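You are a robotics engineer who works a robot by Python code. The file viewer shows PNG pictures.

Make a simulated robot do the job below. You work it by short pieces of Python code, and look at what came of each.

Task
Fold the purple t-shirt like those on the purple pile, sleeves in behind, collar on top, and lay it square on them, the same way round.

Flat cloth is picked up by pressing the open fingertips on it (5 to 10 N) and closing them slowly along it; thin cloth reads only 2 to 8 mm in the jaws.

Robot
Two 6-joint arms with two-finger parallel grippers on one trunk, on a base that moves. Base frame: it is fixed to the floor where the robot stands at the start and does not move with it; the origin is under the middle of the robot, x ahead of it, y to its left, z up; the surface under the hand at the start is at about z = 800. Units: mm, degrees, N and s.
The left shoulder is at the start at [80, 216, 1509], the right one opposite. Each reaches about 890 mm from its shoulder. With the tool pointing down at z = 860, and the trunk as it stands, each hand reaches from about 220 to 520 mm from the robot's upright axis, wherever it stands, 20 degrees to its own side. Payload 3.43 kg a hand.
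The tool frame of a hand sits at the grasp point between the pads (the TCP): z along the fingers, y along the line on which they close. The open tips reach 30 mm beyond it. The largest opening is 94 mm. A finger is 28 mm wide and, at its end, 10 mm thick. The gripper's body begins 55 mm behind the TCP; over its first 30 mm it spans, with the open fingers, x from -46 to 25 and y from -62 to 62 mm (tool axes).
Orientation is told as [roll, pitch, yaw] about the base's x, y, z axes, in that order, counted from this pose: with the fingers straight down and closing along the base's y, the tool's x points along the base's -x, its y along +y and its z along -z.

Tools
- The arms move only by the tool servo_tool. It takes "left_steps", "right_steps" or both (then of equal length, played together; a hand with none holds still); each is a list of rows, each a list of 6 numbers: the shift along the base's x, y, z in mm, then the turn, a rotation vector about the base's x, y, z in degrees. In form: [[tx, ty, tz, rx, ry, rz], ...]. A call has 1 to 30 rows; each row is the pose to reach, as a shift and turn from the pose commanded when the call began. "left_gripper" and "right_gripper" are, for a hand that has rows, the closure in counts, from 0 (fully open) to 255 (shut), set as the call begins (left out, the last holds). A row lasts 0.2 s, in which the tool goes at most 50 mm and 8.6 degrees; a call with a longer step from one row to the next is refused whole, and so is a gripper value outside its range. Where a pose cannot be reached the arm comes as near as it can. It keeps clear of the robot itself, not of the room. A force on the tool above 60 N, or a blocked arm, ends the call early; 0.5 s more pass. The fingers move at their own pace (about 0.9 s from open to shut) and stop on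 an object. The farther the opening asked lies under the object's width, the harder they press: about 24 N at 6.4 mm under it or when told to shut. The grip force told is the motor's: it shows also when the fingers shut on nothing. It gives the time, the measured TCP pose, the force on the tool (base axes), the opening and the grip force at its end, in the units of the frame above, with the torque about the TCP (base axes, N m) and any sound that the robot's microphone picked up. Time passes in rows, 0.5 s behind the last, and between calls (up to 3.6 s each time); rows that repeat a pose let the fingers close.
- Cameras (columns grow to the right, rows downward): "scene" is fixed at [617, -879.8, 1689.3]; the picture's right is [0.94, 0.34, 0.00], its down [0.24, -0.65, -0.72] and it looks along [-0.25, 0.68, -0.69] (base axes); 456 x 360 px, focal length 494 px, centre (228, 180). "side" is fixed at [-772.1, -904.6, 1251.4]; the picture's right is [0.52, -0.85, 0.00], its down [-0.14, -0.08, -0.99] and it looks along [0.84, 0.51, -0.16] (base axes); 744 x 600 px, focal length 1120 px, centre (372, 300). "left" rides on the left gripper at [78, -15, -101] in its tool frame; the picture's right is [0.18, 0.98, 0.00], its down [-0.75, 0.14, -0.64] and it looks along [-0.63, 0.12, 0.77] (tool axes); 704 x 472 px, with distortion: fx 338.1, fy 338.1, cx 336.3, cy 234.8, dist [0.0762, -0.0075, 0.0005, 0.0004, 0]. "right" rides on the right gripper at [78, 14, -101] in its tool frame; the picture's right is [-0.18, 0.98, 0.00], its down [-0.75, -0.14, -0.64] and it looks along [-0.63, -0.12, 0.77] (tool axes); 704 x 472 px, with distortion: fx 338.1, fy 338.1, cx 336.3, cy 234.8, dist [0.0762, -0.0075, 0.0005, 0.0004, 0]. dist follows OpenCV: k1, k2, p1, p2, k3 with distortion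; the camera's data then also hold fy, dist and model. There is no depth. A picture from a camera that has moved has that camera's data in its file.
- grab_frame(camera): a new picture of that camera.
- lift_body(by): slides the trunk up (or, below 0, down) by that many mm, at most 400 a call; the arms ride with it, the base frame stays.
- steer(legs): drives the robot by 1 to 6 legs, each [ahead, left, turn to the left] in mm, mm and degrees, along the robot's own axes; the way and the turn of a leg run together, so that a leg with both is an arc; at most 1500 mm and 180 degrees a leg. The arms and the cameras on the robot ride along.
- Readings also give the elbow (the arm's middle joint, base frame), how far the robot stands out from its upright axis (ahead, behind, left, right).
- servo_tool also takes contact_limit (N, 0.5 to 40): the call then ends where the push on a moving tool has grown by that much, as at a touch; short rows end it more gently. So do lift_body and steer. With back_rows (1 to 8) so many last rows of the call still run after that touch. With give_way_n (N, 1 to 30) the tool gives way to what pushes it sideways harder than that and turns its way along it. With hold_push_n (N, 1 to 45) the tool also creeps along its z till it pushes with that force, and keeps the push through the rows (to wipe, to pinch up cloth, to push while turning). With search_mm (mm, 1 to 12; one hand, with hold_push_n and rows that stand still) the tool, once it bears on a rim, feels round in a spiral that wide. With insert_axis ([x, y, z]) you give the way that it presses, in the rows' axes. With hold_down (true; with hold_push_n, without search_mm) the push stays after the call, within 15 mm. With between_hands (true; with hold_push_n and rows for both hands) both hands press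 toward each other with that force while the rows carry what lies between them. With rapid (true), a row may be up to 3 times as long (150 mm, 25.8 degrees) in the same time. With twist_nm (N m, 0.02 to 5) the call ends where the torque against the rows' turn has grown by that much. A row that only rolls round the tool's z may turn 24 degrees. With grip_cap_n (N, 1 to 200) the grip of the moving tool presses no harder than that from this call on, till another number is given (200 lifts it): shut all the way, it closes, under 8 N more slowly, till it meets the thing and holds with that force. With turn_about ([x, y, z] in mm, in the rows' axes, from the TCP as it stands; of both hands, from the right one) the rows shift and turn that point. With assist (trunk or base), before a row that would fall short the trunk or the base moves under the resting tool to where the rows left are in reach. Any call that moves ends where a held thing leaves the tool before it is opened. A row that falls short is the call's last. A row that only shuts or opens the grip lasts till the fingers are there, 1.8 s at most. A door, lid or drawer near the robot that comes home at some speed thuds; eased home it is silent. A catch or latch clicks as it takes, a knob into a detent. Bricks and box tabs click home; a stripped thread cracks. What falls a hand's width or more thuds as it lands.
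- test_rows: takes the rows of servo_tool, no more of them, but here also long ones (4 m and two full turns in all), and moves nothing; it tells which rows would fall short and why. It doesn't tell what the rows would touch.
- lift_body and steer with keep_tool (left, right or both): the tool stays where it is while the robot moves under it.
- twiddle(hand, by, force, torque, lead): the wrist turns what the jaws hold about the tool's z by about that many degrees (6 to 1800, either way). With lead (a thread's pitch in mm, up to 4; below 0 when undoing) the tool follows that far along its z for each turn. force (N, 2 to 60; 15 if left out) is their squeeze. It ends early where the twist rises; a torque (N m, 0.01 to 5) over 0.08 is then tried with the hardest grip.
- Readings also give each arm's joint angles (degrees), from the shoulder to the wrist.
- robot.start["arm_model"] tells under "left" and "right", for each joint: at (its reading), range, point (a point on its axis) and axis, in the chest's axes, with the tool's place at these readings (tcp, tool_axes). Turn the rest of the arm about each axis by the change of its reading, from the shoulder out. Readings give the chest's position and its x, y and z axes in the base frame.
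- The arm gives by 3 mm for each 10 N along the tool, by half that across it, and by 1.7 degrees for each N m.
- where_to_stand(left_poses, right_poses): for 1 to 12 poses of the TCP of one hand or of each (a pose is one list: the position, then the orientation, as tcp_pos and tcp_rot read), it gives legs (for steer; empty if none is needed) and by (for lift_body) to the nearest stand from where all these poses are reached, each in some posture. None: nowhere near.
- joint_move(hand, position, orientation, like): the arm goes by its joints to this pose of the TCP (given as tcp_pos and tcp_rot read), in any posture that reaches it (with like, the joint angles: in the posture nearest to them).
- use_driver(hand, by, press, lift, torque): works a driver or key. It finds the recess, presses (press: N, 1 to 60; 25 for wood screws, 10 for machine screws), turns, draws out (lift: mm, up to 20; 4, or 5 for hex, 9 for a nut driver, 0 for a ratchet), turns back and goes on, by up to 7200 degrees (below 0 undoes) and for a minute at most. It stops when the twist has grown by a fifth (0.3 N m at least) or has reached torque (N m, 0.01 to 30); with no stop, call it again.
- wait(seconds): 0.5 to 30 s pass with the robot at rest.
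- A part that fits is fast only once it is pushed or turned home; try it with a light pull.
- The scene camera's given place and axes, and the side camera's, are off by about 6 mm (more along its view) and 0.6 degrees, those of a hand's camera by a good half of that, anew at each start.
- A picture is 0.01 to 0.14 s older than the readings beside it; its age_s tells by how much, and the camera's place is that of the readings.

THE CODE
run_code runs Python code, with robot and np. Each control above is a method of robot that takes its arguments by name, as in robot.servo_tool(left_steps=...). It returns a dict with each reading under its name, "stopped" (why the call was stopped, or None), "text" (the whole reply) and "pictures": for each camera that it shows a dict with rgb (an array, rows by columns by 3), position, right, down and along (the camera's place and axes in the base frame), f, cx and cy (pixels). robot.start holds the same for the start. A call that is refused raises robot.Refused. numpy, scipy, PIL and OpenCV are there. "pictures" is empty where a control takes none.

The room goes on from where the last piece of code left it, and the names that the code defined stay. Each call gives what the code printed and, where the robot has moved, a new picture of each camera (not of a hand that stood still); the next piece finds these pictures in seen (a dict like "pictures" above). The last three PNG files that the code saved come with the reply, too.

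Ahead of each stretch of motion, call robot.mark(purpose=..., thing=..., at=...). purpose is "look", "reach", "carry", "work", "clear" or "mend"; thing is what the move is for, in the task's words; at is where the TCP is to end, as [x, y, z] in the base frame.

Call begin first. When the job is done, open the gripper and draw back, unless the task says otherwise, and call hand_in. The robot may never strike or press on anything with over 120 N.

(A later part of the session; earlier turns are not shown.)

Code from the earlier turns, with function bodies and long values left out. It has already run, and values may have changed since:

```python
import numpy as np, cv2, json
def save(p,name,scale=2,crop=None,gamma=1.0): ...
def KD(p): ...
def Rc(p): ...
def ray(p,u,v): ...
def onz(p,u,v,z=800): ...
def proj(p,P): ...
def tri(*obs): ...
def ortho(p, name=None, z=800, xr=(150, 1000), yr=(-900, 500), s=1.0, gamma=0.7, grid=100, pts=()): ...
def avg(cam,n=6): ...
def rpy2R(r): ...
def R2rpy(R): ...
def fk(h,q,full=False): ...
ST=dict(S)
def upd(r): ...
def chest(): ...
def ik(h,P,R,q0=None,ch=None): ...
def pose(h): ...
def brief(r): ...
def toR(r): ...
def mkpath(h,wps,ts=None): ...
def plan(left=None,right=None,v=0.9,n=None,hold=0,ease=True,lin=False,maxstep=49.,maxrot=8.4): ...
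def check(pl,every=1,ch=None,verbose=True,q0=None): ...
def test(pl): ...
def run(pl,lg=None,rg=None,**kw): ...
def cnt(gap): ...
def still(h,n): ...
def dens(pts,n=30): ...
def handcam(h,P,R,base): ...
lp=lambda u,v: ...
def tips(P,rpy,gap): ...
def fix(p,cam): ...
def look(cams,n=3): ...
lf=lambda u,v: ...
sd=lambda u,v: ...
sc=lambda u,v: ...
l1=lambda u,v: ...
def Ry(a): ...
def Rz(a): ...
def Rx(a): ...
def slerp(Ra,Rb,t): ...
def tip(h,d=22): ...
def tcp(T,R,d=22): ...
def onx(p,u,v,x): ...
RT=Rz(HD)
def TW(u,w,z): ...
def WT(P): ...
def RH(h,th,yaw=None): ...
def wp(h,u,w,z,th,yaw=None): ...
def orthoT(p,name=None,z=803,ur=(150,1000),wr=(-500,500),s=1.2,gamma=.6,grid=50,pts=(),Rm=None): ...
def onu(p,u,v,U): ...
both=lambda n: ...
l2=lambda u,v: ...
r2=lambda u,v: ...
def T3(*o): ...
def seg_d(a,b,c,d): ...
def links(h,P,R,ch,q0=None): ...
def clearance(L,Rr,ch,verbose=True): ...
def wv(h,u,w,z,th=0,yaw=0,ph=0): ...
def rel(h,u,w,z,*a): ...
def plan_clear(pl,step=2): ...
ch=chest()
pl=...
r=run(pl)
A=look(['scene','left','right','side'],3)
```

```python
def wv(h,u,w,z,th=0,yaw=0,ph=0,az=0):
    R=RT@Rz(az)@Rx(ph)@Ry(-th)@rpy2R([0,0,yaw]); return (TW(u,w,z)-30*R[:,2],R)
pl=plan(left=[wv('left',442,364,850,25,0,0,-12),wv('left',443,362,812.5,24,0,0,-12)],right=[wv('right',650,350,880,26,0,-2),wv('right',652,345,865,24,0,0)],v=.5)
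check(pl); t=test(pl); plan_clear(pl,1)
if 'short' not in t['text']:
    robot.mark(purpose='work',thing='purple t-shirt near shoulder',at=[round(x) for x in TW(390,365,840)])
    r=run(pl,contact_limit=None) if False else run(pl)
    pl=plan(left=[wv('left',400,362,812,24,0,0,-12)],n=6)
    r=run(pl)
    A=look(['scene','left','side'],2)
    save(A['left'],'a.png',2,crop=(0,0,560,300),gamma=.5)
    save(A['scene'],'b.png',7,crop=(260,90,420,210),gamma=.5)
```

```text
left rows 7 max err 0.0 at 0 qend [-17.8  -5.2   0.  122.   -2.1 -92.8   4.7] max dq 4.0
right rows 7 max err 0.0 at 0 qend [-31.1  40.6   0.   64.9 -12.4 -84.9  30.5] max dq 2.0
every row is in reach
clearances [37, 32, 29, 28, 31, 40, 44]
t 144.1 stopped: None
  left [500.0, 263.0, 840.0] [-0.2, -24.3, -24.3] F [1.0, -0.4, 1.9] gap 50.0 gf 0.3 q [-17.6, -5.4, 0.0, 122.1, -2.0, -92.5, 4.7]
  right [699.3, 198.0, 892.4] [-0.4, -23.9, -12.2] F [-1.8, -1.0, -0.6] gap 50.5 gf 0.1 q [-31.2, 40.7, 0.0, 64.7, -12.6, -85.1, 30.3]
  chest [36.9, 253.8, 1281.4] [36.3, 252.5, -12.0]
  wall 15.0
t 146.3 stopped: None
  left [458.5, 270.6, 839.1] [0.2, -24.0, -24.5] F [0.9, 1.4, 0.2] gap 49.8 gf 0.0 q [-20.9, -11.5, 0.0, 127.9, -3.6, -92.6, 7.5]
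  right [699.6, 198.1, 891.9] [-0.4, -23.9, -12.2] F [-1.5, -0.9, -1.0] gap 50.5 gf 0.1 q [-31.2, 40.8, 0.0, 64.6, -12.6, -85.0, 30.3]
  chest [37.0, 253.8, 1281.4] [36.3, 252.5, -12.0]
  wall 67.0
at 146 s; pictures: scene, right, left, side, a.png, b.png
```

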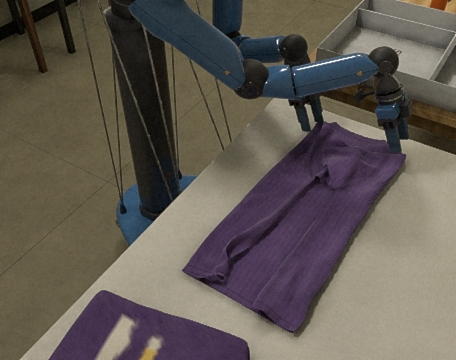

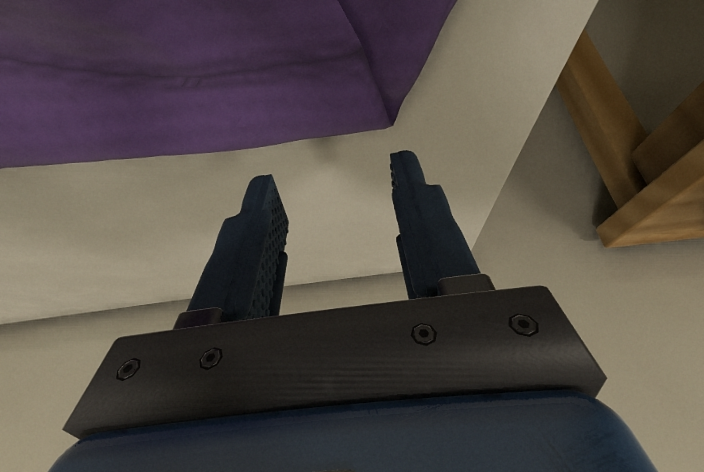

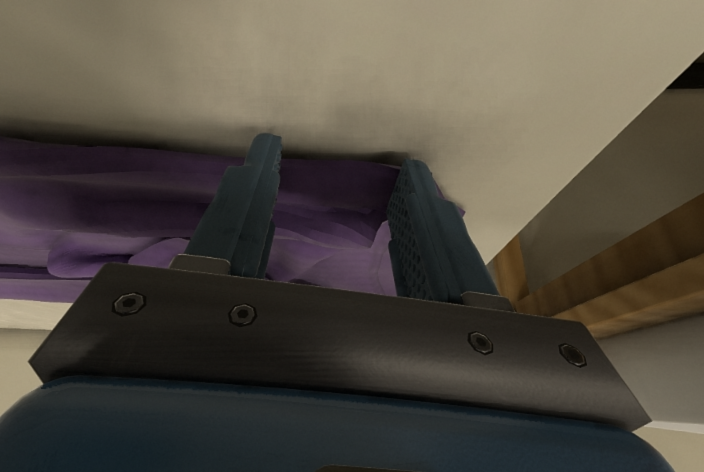

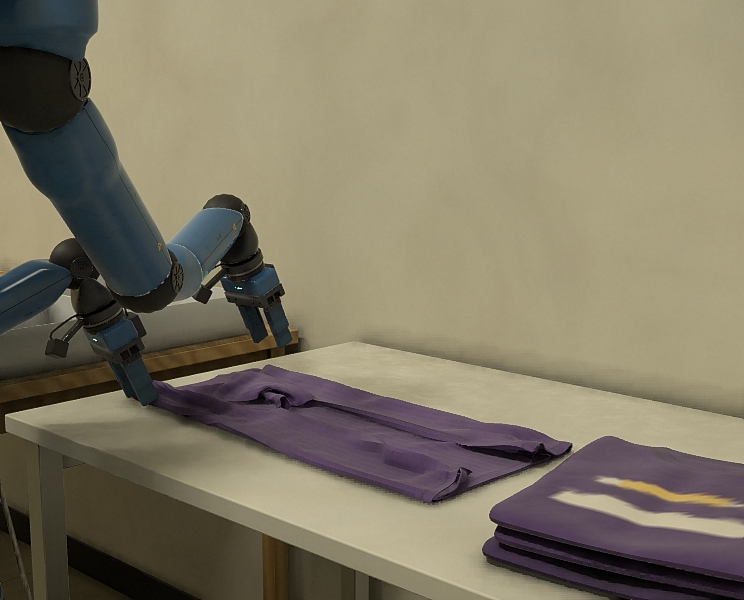

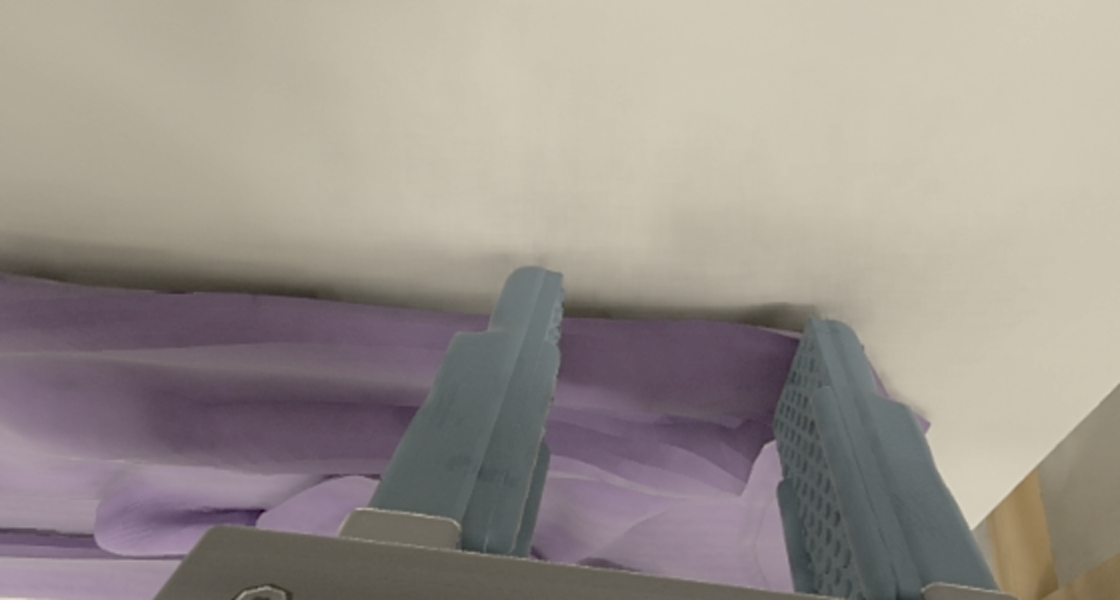

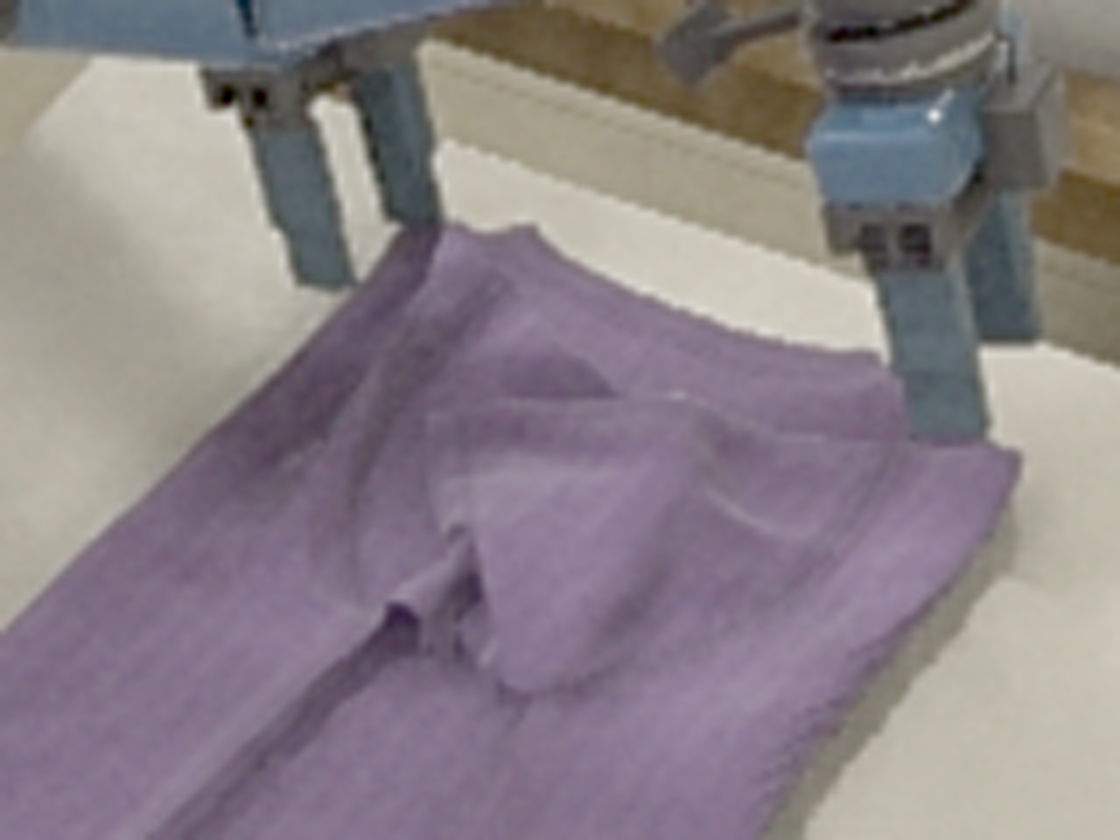

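```python
pl=plan(left=[wv('left',398,368,840,24,0,-2,-9),wv('left',418,394,846,18,0,-6,0)],right=[wv('right',655,354,855,24,0,-2),wv('right',660,364,842,24,0,-4)],v=.6)
check(pl); plan_clear(pl,1)
robot.mark(purpose='reach',thing='purple t-shirt shoulders',at=[round(x) for x in TW(412,395,833)])
r=run(pl)
A=look(['scene','left','right'],3)
orthoT(A['left'],'a.png',z=810,ur=(370,560),wr=(260,480),s=4,grid=50,gamma=.5)
orthoT(A['right'],'b.png',z=812,ur=(600,760),wr=(260,480),s=4,grid=50,gamma=.5)
orthoT(A['scene'],'c.png',z=812,grid=100)
```

```text
left rows 5 max err 0.0 at 0 qend [ -11.3   -4.3    0.   129.1    2.4 -106.    12.8] max dq 4.0
right rows 5 max err 0.0 at 0 qend [-33.5  45.7   0.   51.2 -16.6 -79.   33.7] max dq 4.0
clearances [59, 55, 52, 49, 48]
t 147.8 stopped: None
  left [484.9, 300.0, 874.9] [-6.4, -17.6, -10.8] F [-0.7, -0.7, -0.1] gap 49.8 gf 0.0 q [-11.0, -4.2, 0.0, 129.2, 2.7, -106.4, 12.4]
  right [711.4, 216.6, 869.4] [-4.0, -23.9, -10.8] F [-2.5, -0.3, 0.1] gap 50.5 gf 0.2 q [-33.3, 45.4, 0.0, 51.8, -16.2, -79.1, 33.5]
  chest [36.9, 253.8, 1281.4] [36.3, 252.5, -12.0]
  wall 15.1
at 148 s; pictures: scene, right, left, side, a.png, b.png, c.png
```

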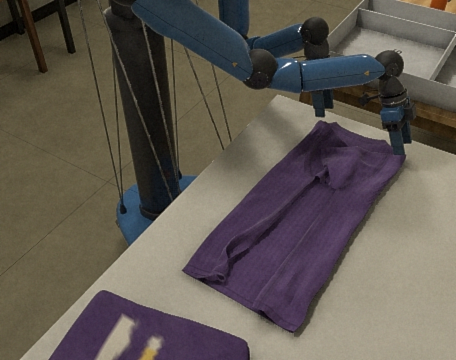

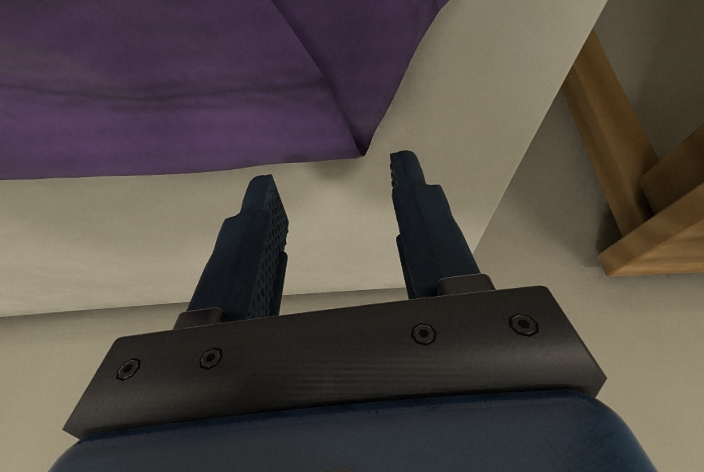

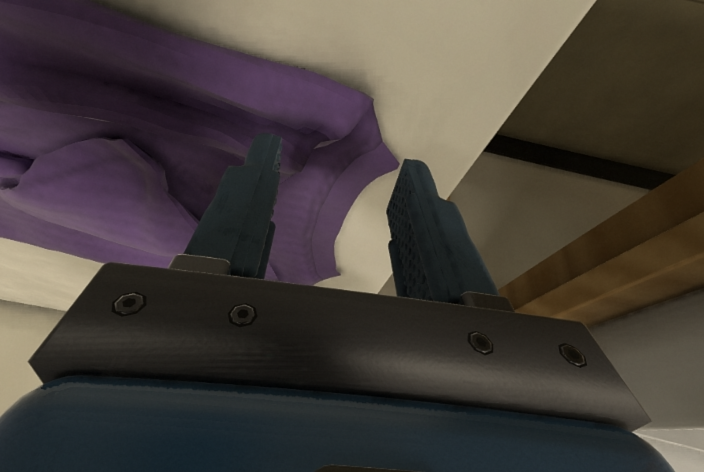

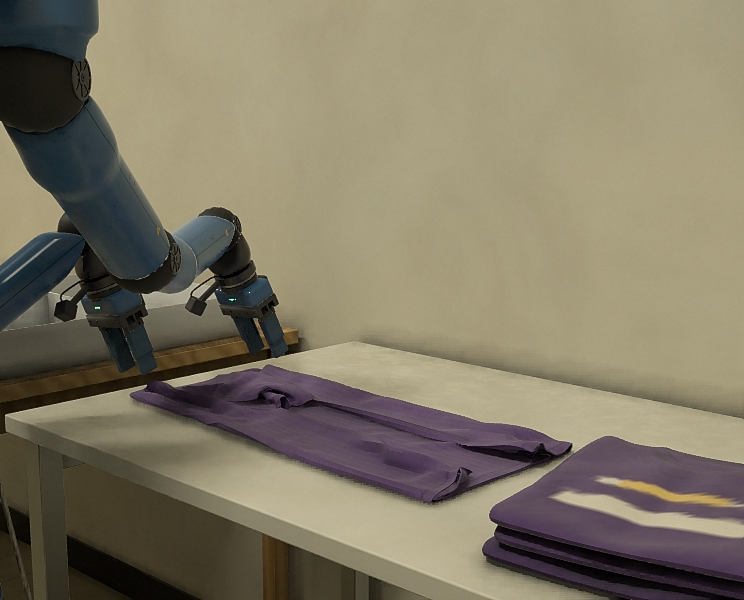

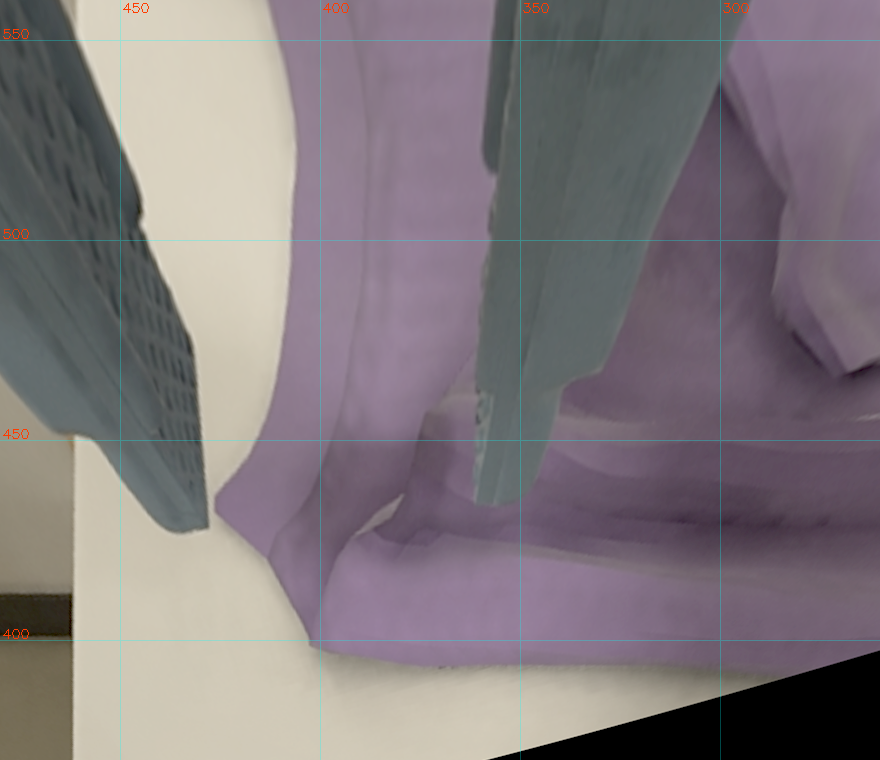

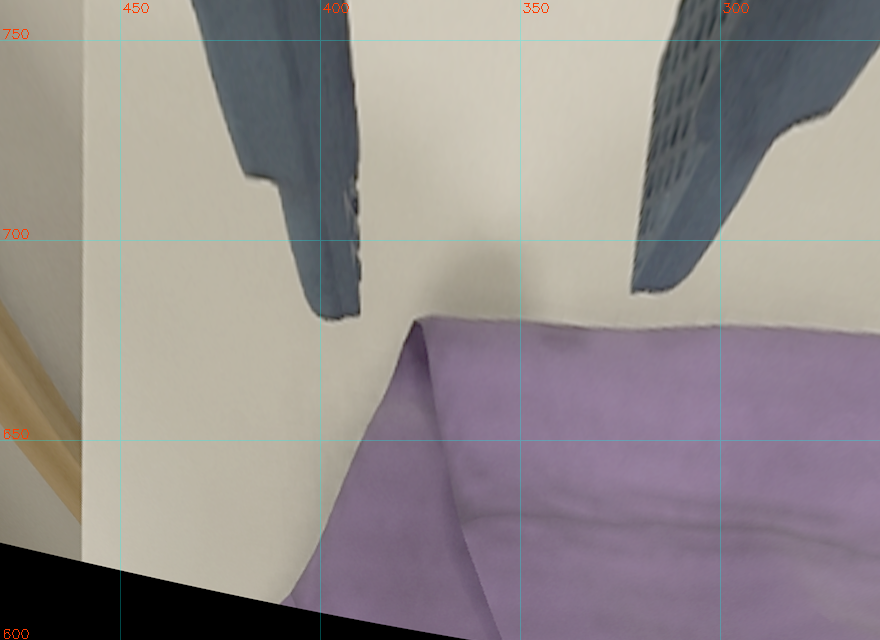

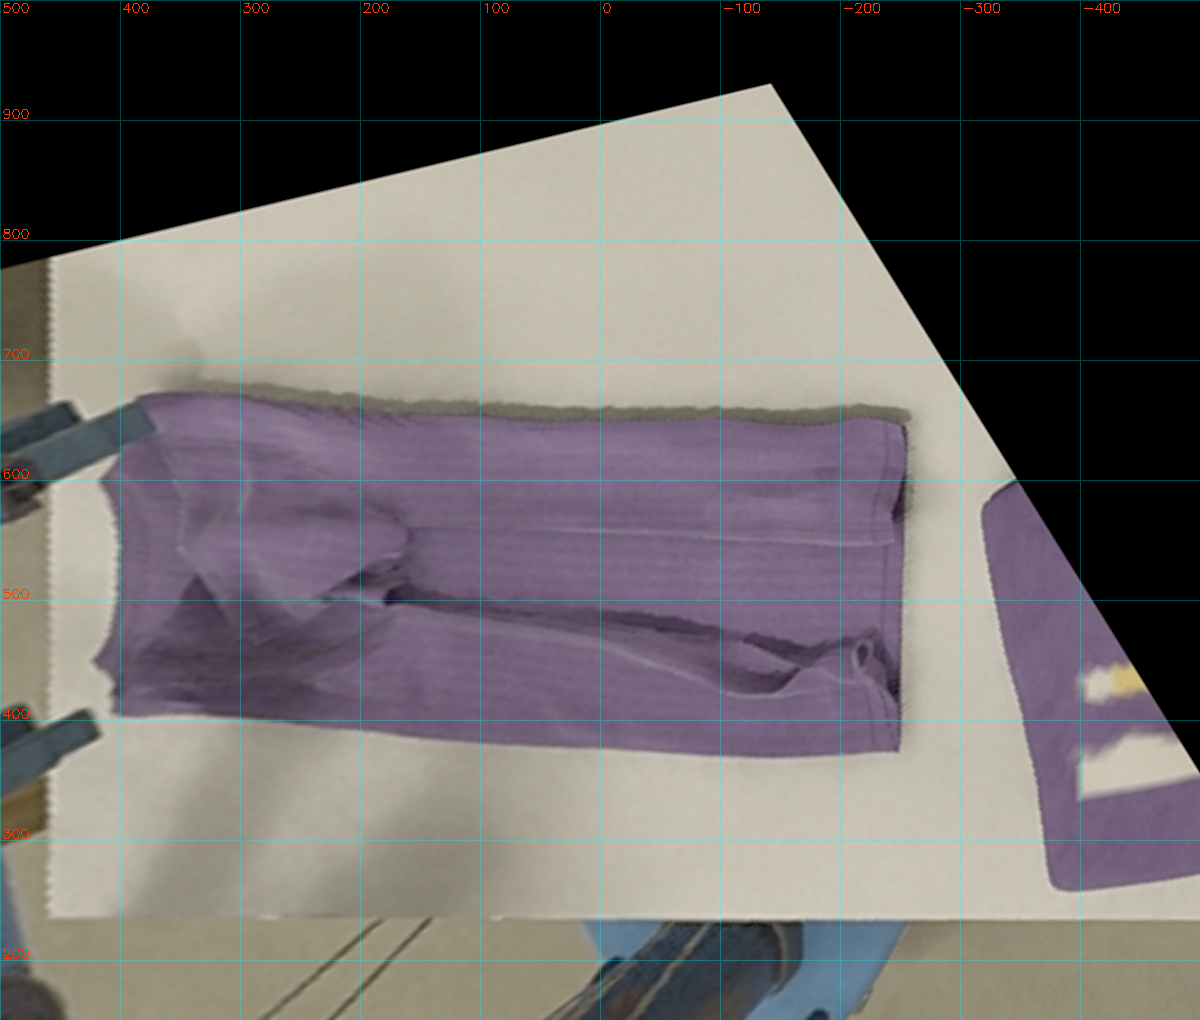

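```python
pl=plan(left=[wv('left',417,399,809.5,18,0,-4)],right=[wv('right',666,370,810.5,24,0,-4)],n=4); check(pl); plan_clear(pl,1)
r=run(pl)
r=run({k:[[0,0,-1,0,0,0],[0,0,-2,0,0,0],[0,0,-2,0,0,0],[0,0,-2,0,0,0],[0,0,-2,0,0,0]] for k in('left_steps','right_steps')},hold_push_n=5)
for h in('left','right'): print(WT(tip(h,30)))
A=look(['left','right'],2)
save(np.vstack([A['left']['rgb'][60:260,180:520],A['right']['rgb'][60:260,180:520]]),'a.png',3,gamma=.5)
```

```text
left rows 4 max err 0.0 at 0 qend [-11.9  -7.    0.  124.7   0.2 -99.3  12.1] max dq 2.0
right rows 4 max err 0.0 at 0 qend [-33.6  48.7   0.   39.7 -17.3 -71.   36.4] max dq 4.0
clearances [49, 51, 52, 53]
t 149.0 stopped: None
  left [485.3, 302.7, 837.3] [-4.4, -17.9, -11.0] F [-0.4, 0.1, 0.9] gap 49.8 gf 0.1 q [-11.9, -6.9, 0.0, 124.6, 0.4, -99.3, 12.3]
  right [719.1, 221.6, 838.6] [-4.4, -24.1, -10.6] F [-1.8, 0.5, -0.2] gap 50.5 gf 0.1 q [-33.7, 48.6, 0.0, 40.2, -17.4, -71.1, 36.4]
  chest [37.0, 253.8, 1281.4] [36.3, 252.5, -12.0]
  wall 13.6
t 150.2 stopped: None
  left [484.6, 302.5, 834.4] [-4.4, -18.0, -11.0] F [-0.1, -1.0, 2.9] gap 49.8 gf 0.0 q [-11.9, -7.1, 0.0, 124.1, 0.4, -98.5, 12.3]
  right [719.9, 221.9, 835.5] [-4.4, -24.3, -10.7] F [-1.8, -0.8, 4.1] gap 50.5 gf 0.0 q [-33.7, 49.2, 0.0, 38.2, -17.6, -69.7, 36.8]
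  chest [35.7, 253.6, 1281.5] [36.3, 252.5, -12.0]
  wall 30.0
[416.9 398.2 806. ]
[667.2 370.5 808.2]
at 150 s; pictures: scene, right, left, side, a.png
```

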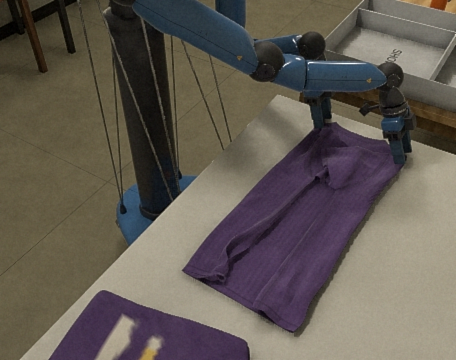

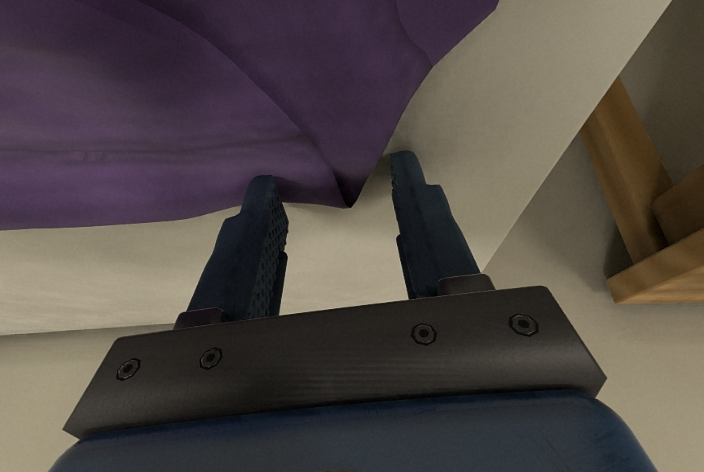

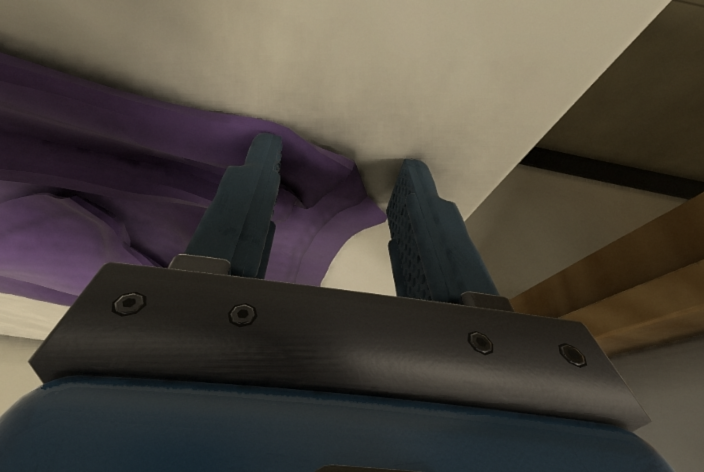

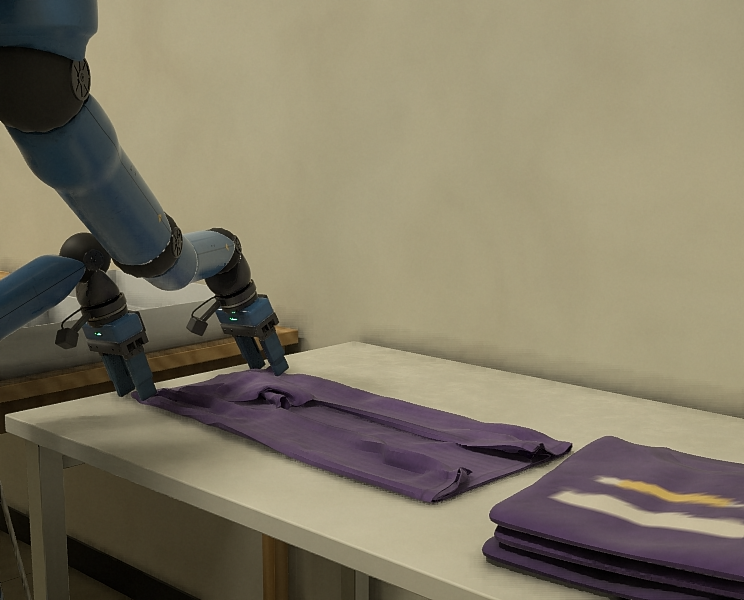

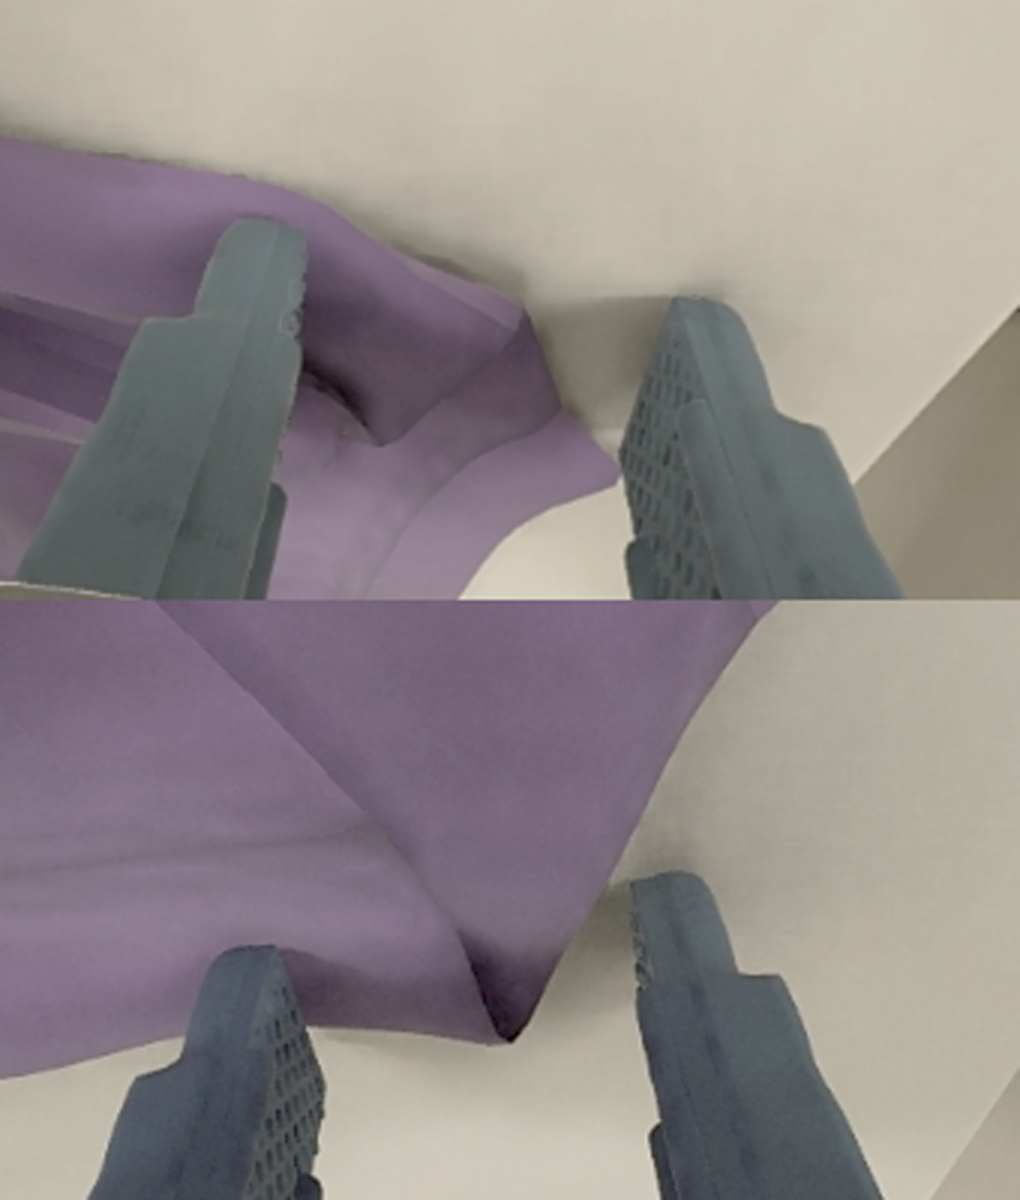

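```python
d=TW(0,-12,0); fl=[.2,.5,.85,1,1,1]
rows=[[*map(float,d*f),0,0,0] for f in fl]
r=run({'left_steps':rows,'right_steps':rows},lg=255,rg=255,hold_push_n=5)
for h in('left','right'): print(WT(tip(h,30)))
A=look(['left','right'],2)
save(np.vstack([A['left']['rgb'][60:260,180:520],A['right']['rgb'][60:260,180:520]]),'a.png',3,gamma=.5)
```

```text
t 151.9 stopped: None
  left [482.9, 290.9, 833.8] [-4.2, -18.1, -10.9] F [0.8, 2.3, 4.3] gap 2.5 gf 23.9 q [-14.3, -6.6, 0.0, 123.5, -0.6, -98.4, 14.5]
  right [717.8, 210.8, 836.7] [-4.3, -24.2, -10.5] F [-2.3, 0.7, 3.8] gap 4.0 gf 24.9 q [-32.7, 47.1, 0.0, 42.5, -16.9, -71.6, 35.0]
  chest [35.7, 254.1, 1281.4] [36.3, 252.5, -12.0]
  wall 43.4
[417.8 386.6 805.4]
[667.5 359.3 809.4]
at 152 s; pictures: scene, right, left, side, a.png
```

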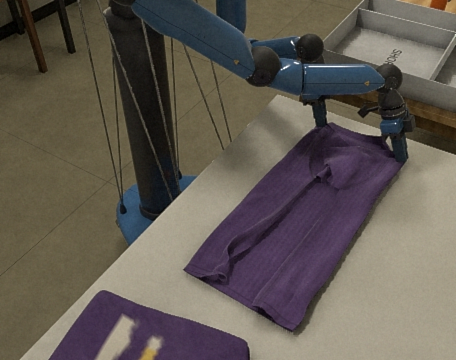

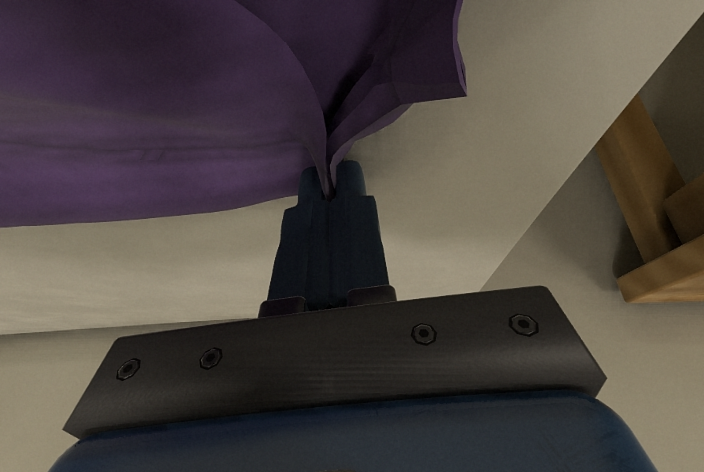

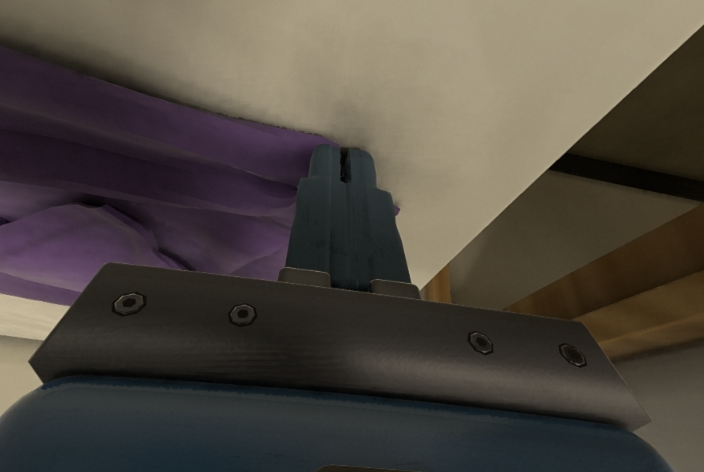

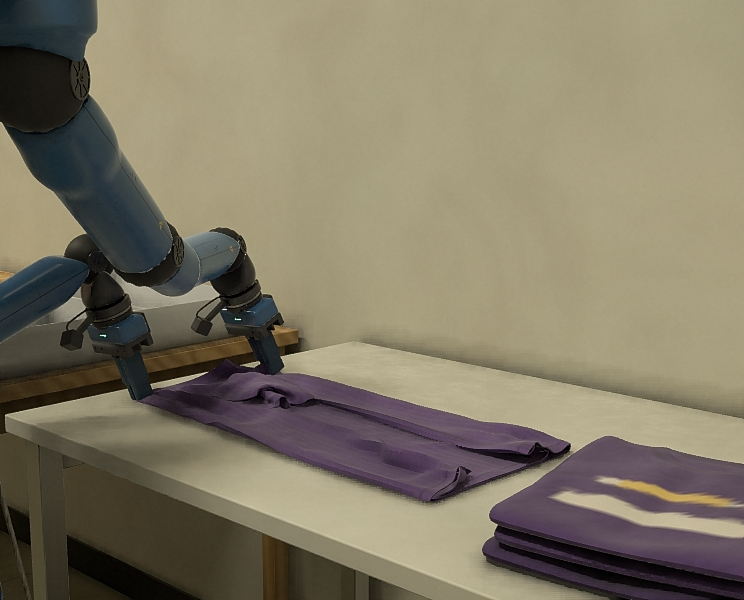

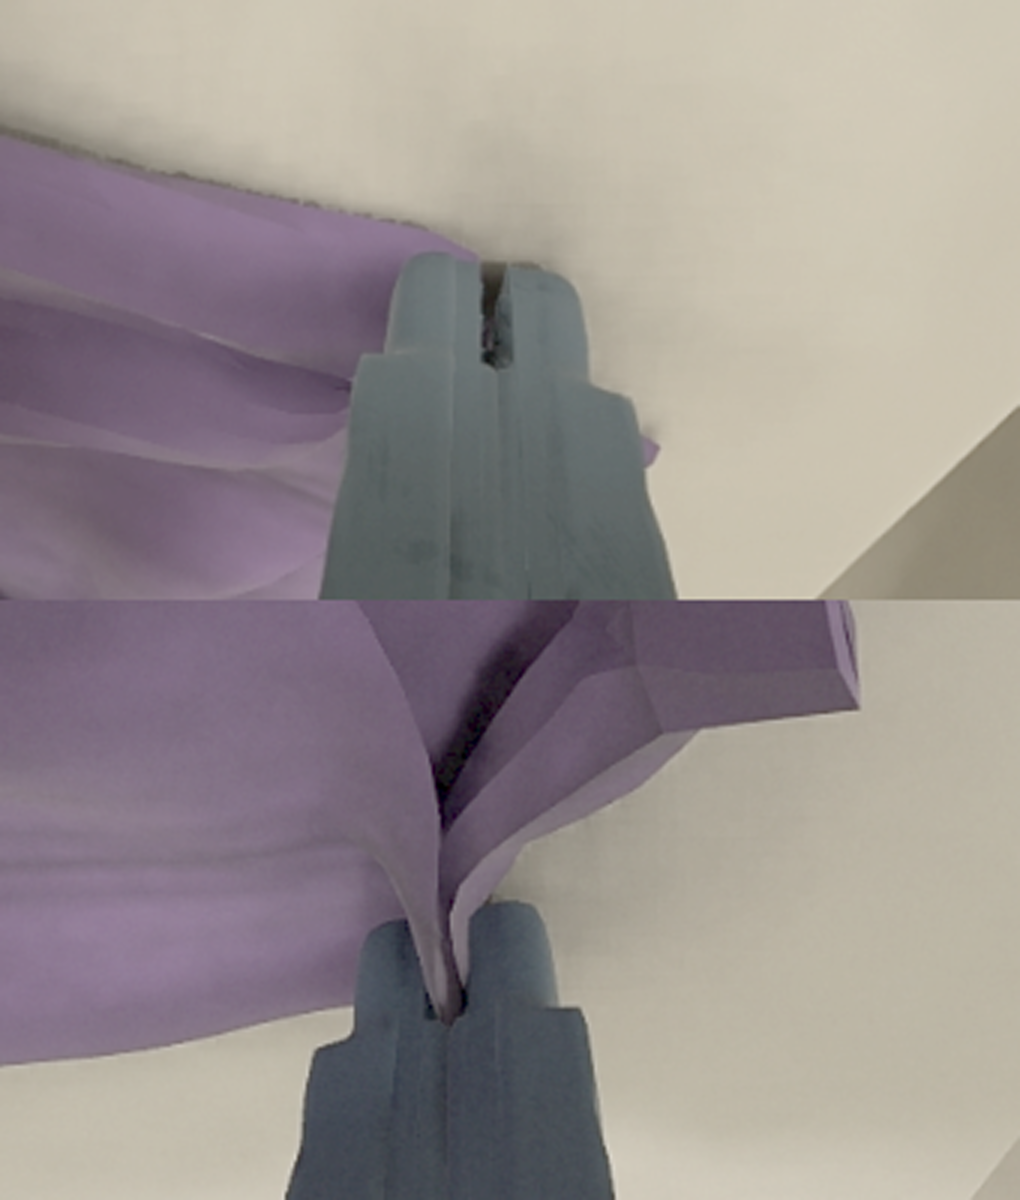

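```python
pl=plan(left=[wv('left',418,372,845,22,0,-5),wv('left',417,328,885,28,0,-7),wv('left',416,277,902,32,0,-8)],right=[wv('right',667,345,848,24,0,-2),wv('right',665,300,887,23,0,2),wv('right',663,250,902,22,0,6)],v=.5)
check(pl); t=test(pl); plan_clear(pl,2)
if 'short' not in t['text']:
    robot.mark(purpose='work',thing='purple t-shirt',at=[round(x) for x in TW(385,-235,865)])
    r=run(pl)
    A=look(['scene','side'],2)
    orthoT(A['scene'],'c.png',z=812,grid=100)
    save(A['side'],'b.png',4,crop=(130,280,420,460),gamma=.5)
```

```text
left rows 8 max err 0.0 at 0 qend [ -36.2   -2.1    0.   133.2  -12.5 -100.2   32.3] max dq 5.0
right rows 8 max err 0.0 at 0 qend [-19.4  36.3   0.   79.8  -2.1 -93.5  20.6] max dq 7.0
every row is in reach
clearances [52, 55, 51, 46]
t 154.3 stopped: None
  left [451.9, 186.6, 924.4] [-9.3, -31.6, -7.8] F [0.7, 1.7, -1.7] gap 2.5 gf 23.8 q [-36.2, -2.3, 0.0, 133.0, -12.4, -99.8, 32.2]
  right [689.1, 99.4, 926.9] [6.2, -21.4, -15.1] F [-3.0, -0.3, -1.2] gap 4.0 gf 23.6 q [-19.5, 36.2, 0.0, 79.7, -2.3, -93.8, 20.8]
  chest [37.0, 253.9, 1281.4] [36.3, 252.5, -12.0]
  wall 57.2
at 155 s; pictures: scene, right, left, side, c.png, b.png
```

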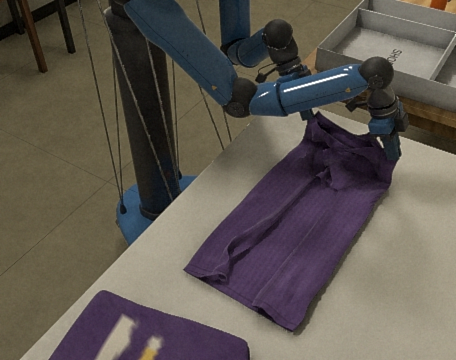

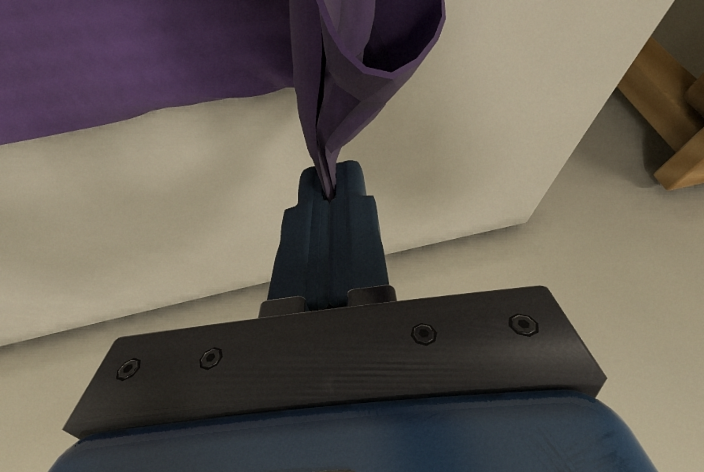

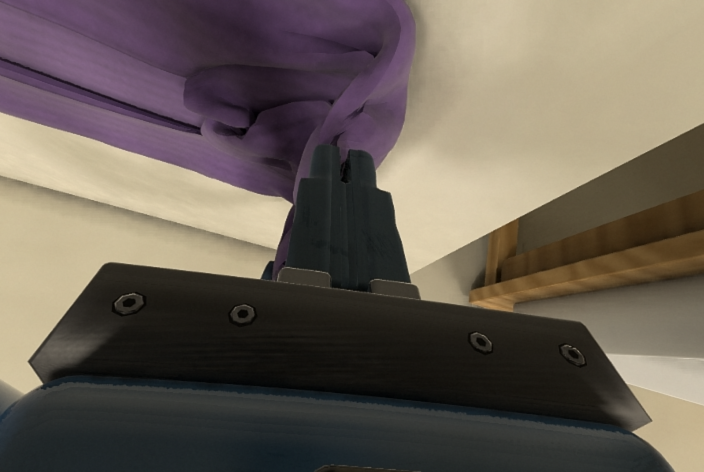

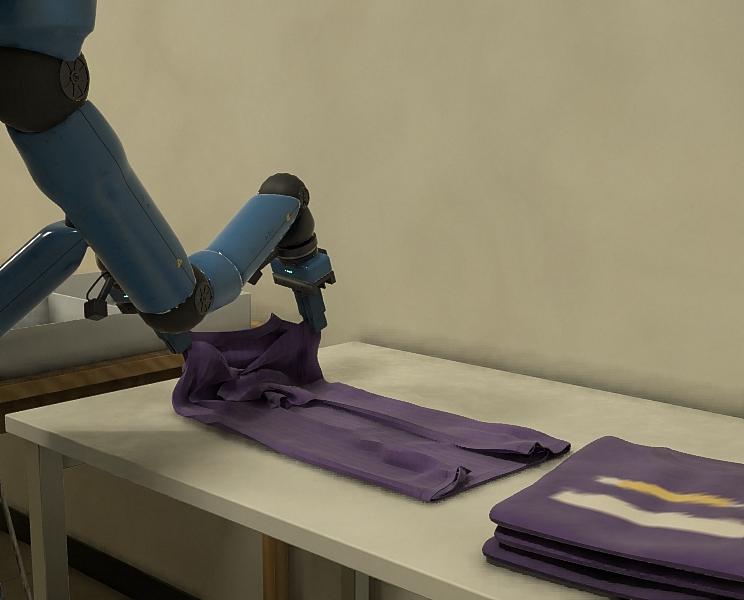

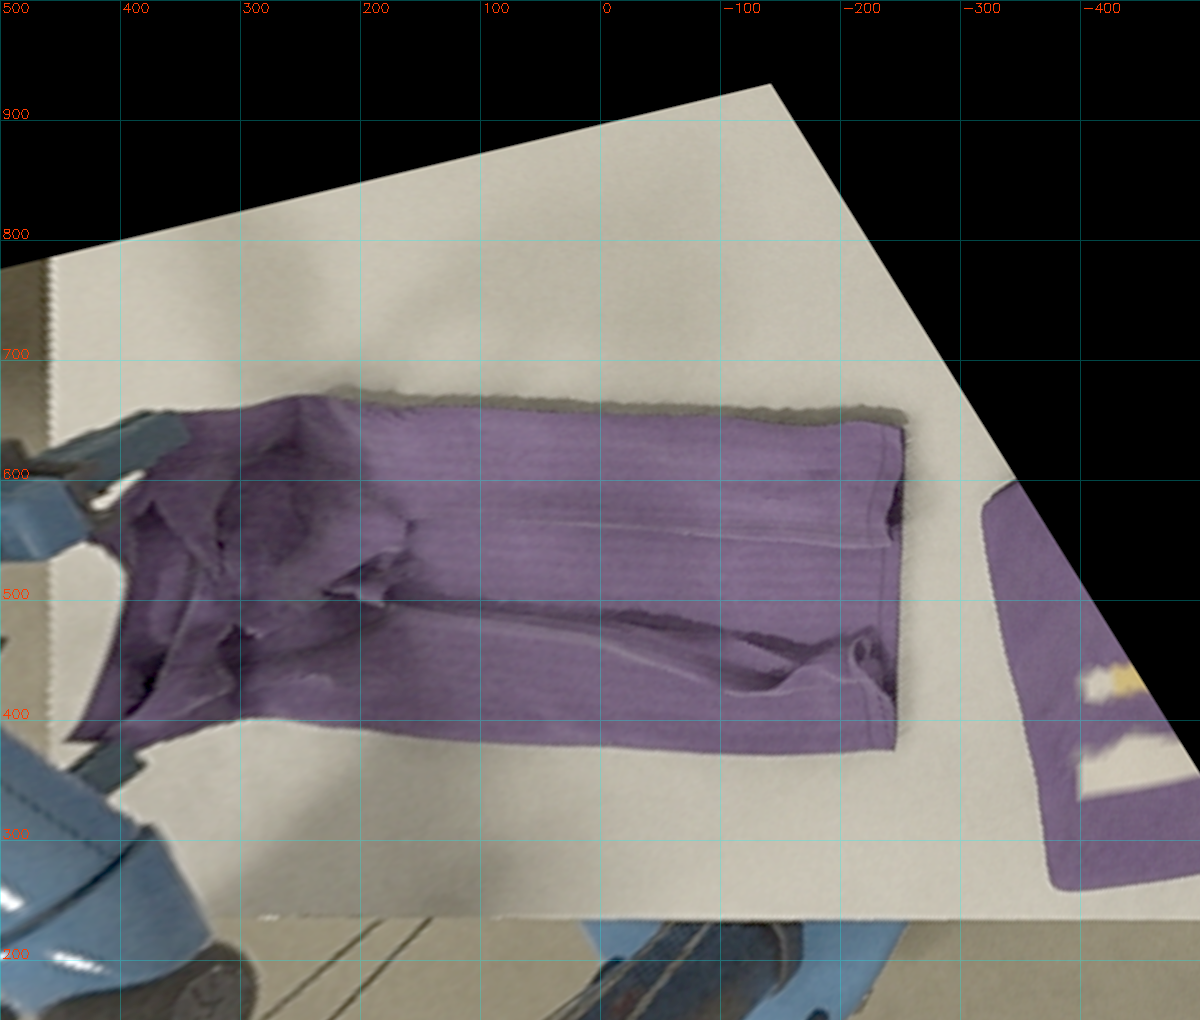

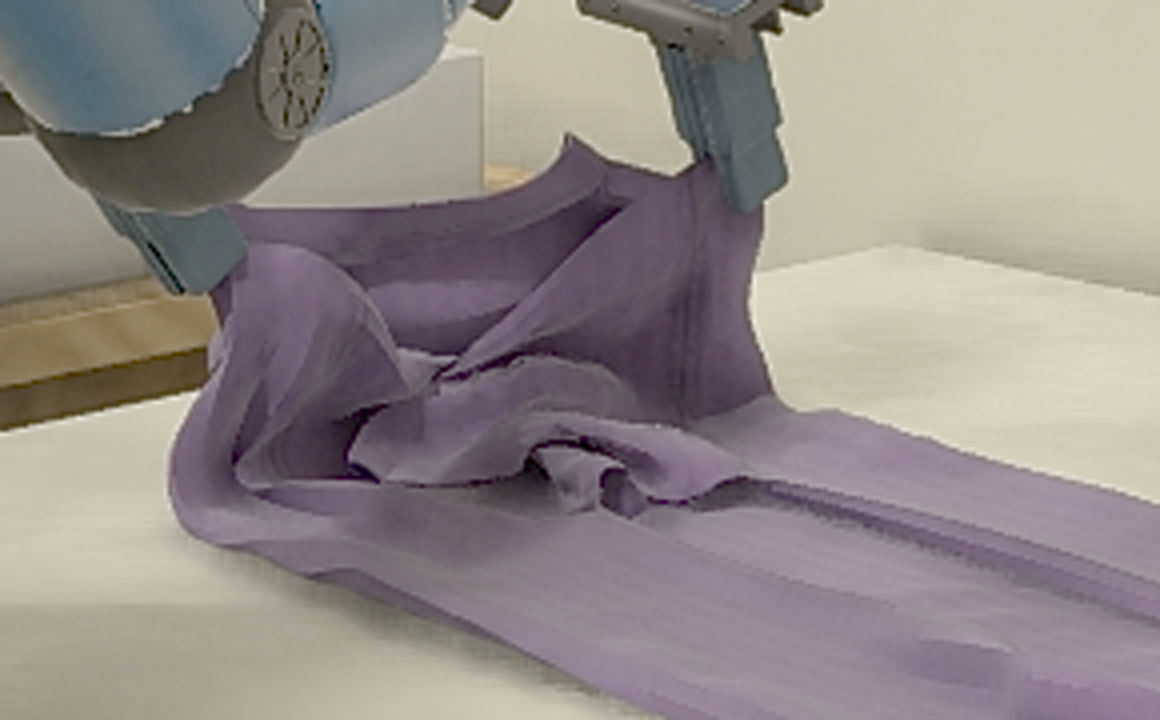

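```python
r=upd(robot.steer(legs=[[-29,-460,0]])); brief(r)
print(WT(tip('left',30)),WT(tip('right',30)),WT(ST['chest position']))
A=look(['scene','side'],2)
orthoT(A['scene'],'c.png',z=815,grid=100)
save(A['side'],'b.png',3,crop=(230,300,640,520),gamma=.5)
```

```text
t 158.1 stopped: None
  left [334.8, -246.5, 924.1] [-9.3, -31.5, -6.8] F [0.7, 0.7, -0.4] gap 2.5 gf 24.2 q [-36.1, -2.3, 0.0, 133.0, -12.3, -99.8, 32.2]
  right [573.7, -329.6, 926.2] [6.1, -21.5, -13.9] F [-1.7, -0.1, -0.7] gap 4.0 gf 23.3 q [-19.5, 36.2, 0.0, 79.7, -2.4, -93.7, 20.7]
  chest [-81.4, -187.5, 1281.4] [-86.8, -189.3, -10.9]
[ 396.1 -171.5  898.9] [ 642.4 -194.7  898.4] [ -38.9 -200.7 1281.4]
at 158 s; pictures: scene, right, left, side, c.png, b.png
```

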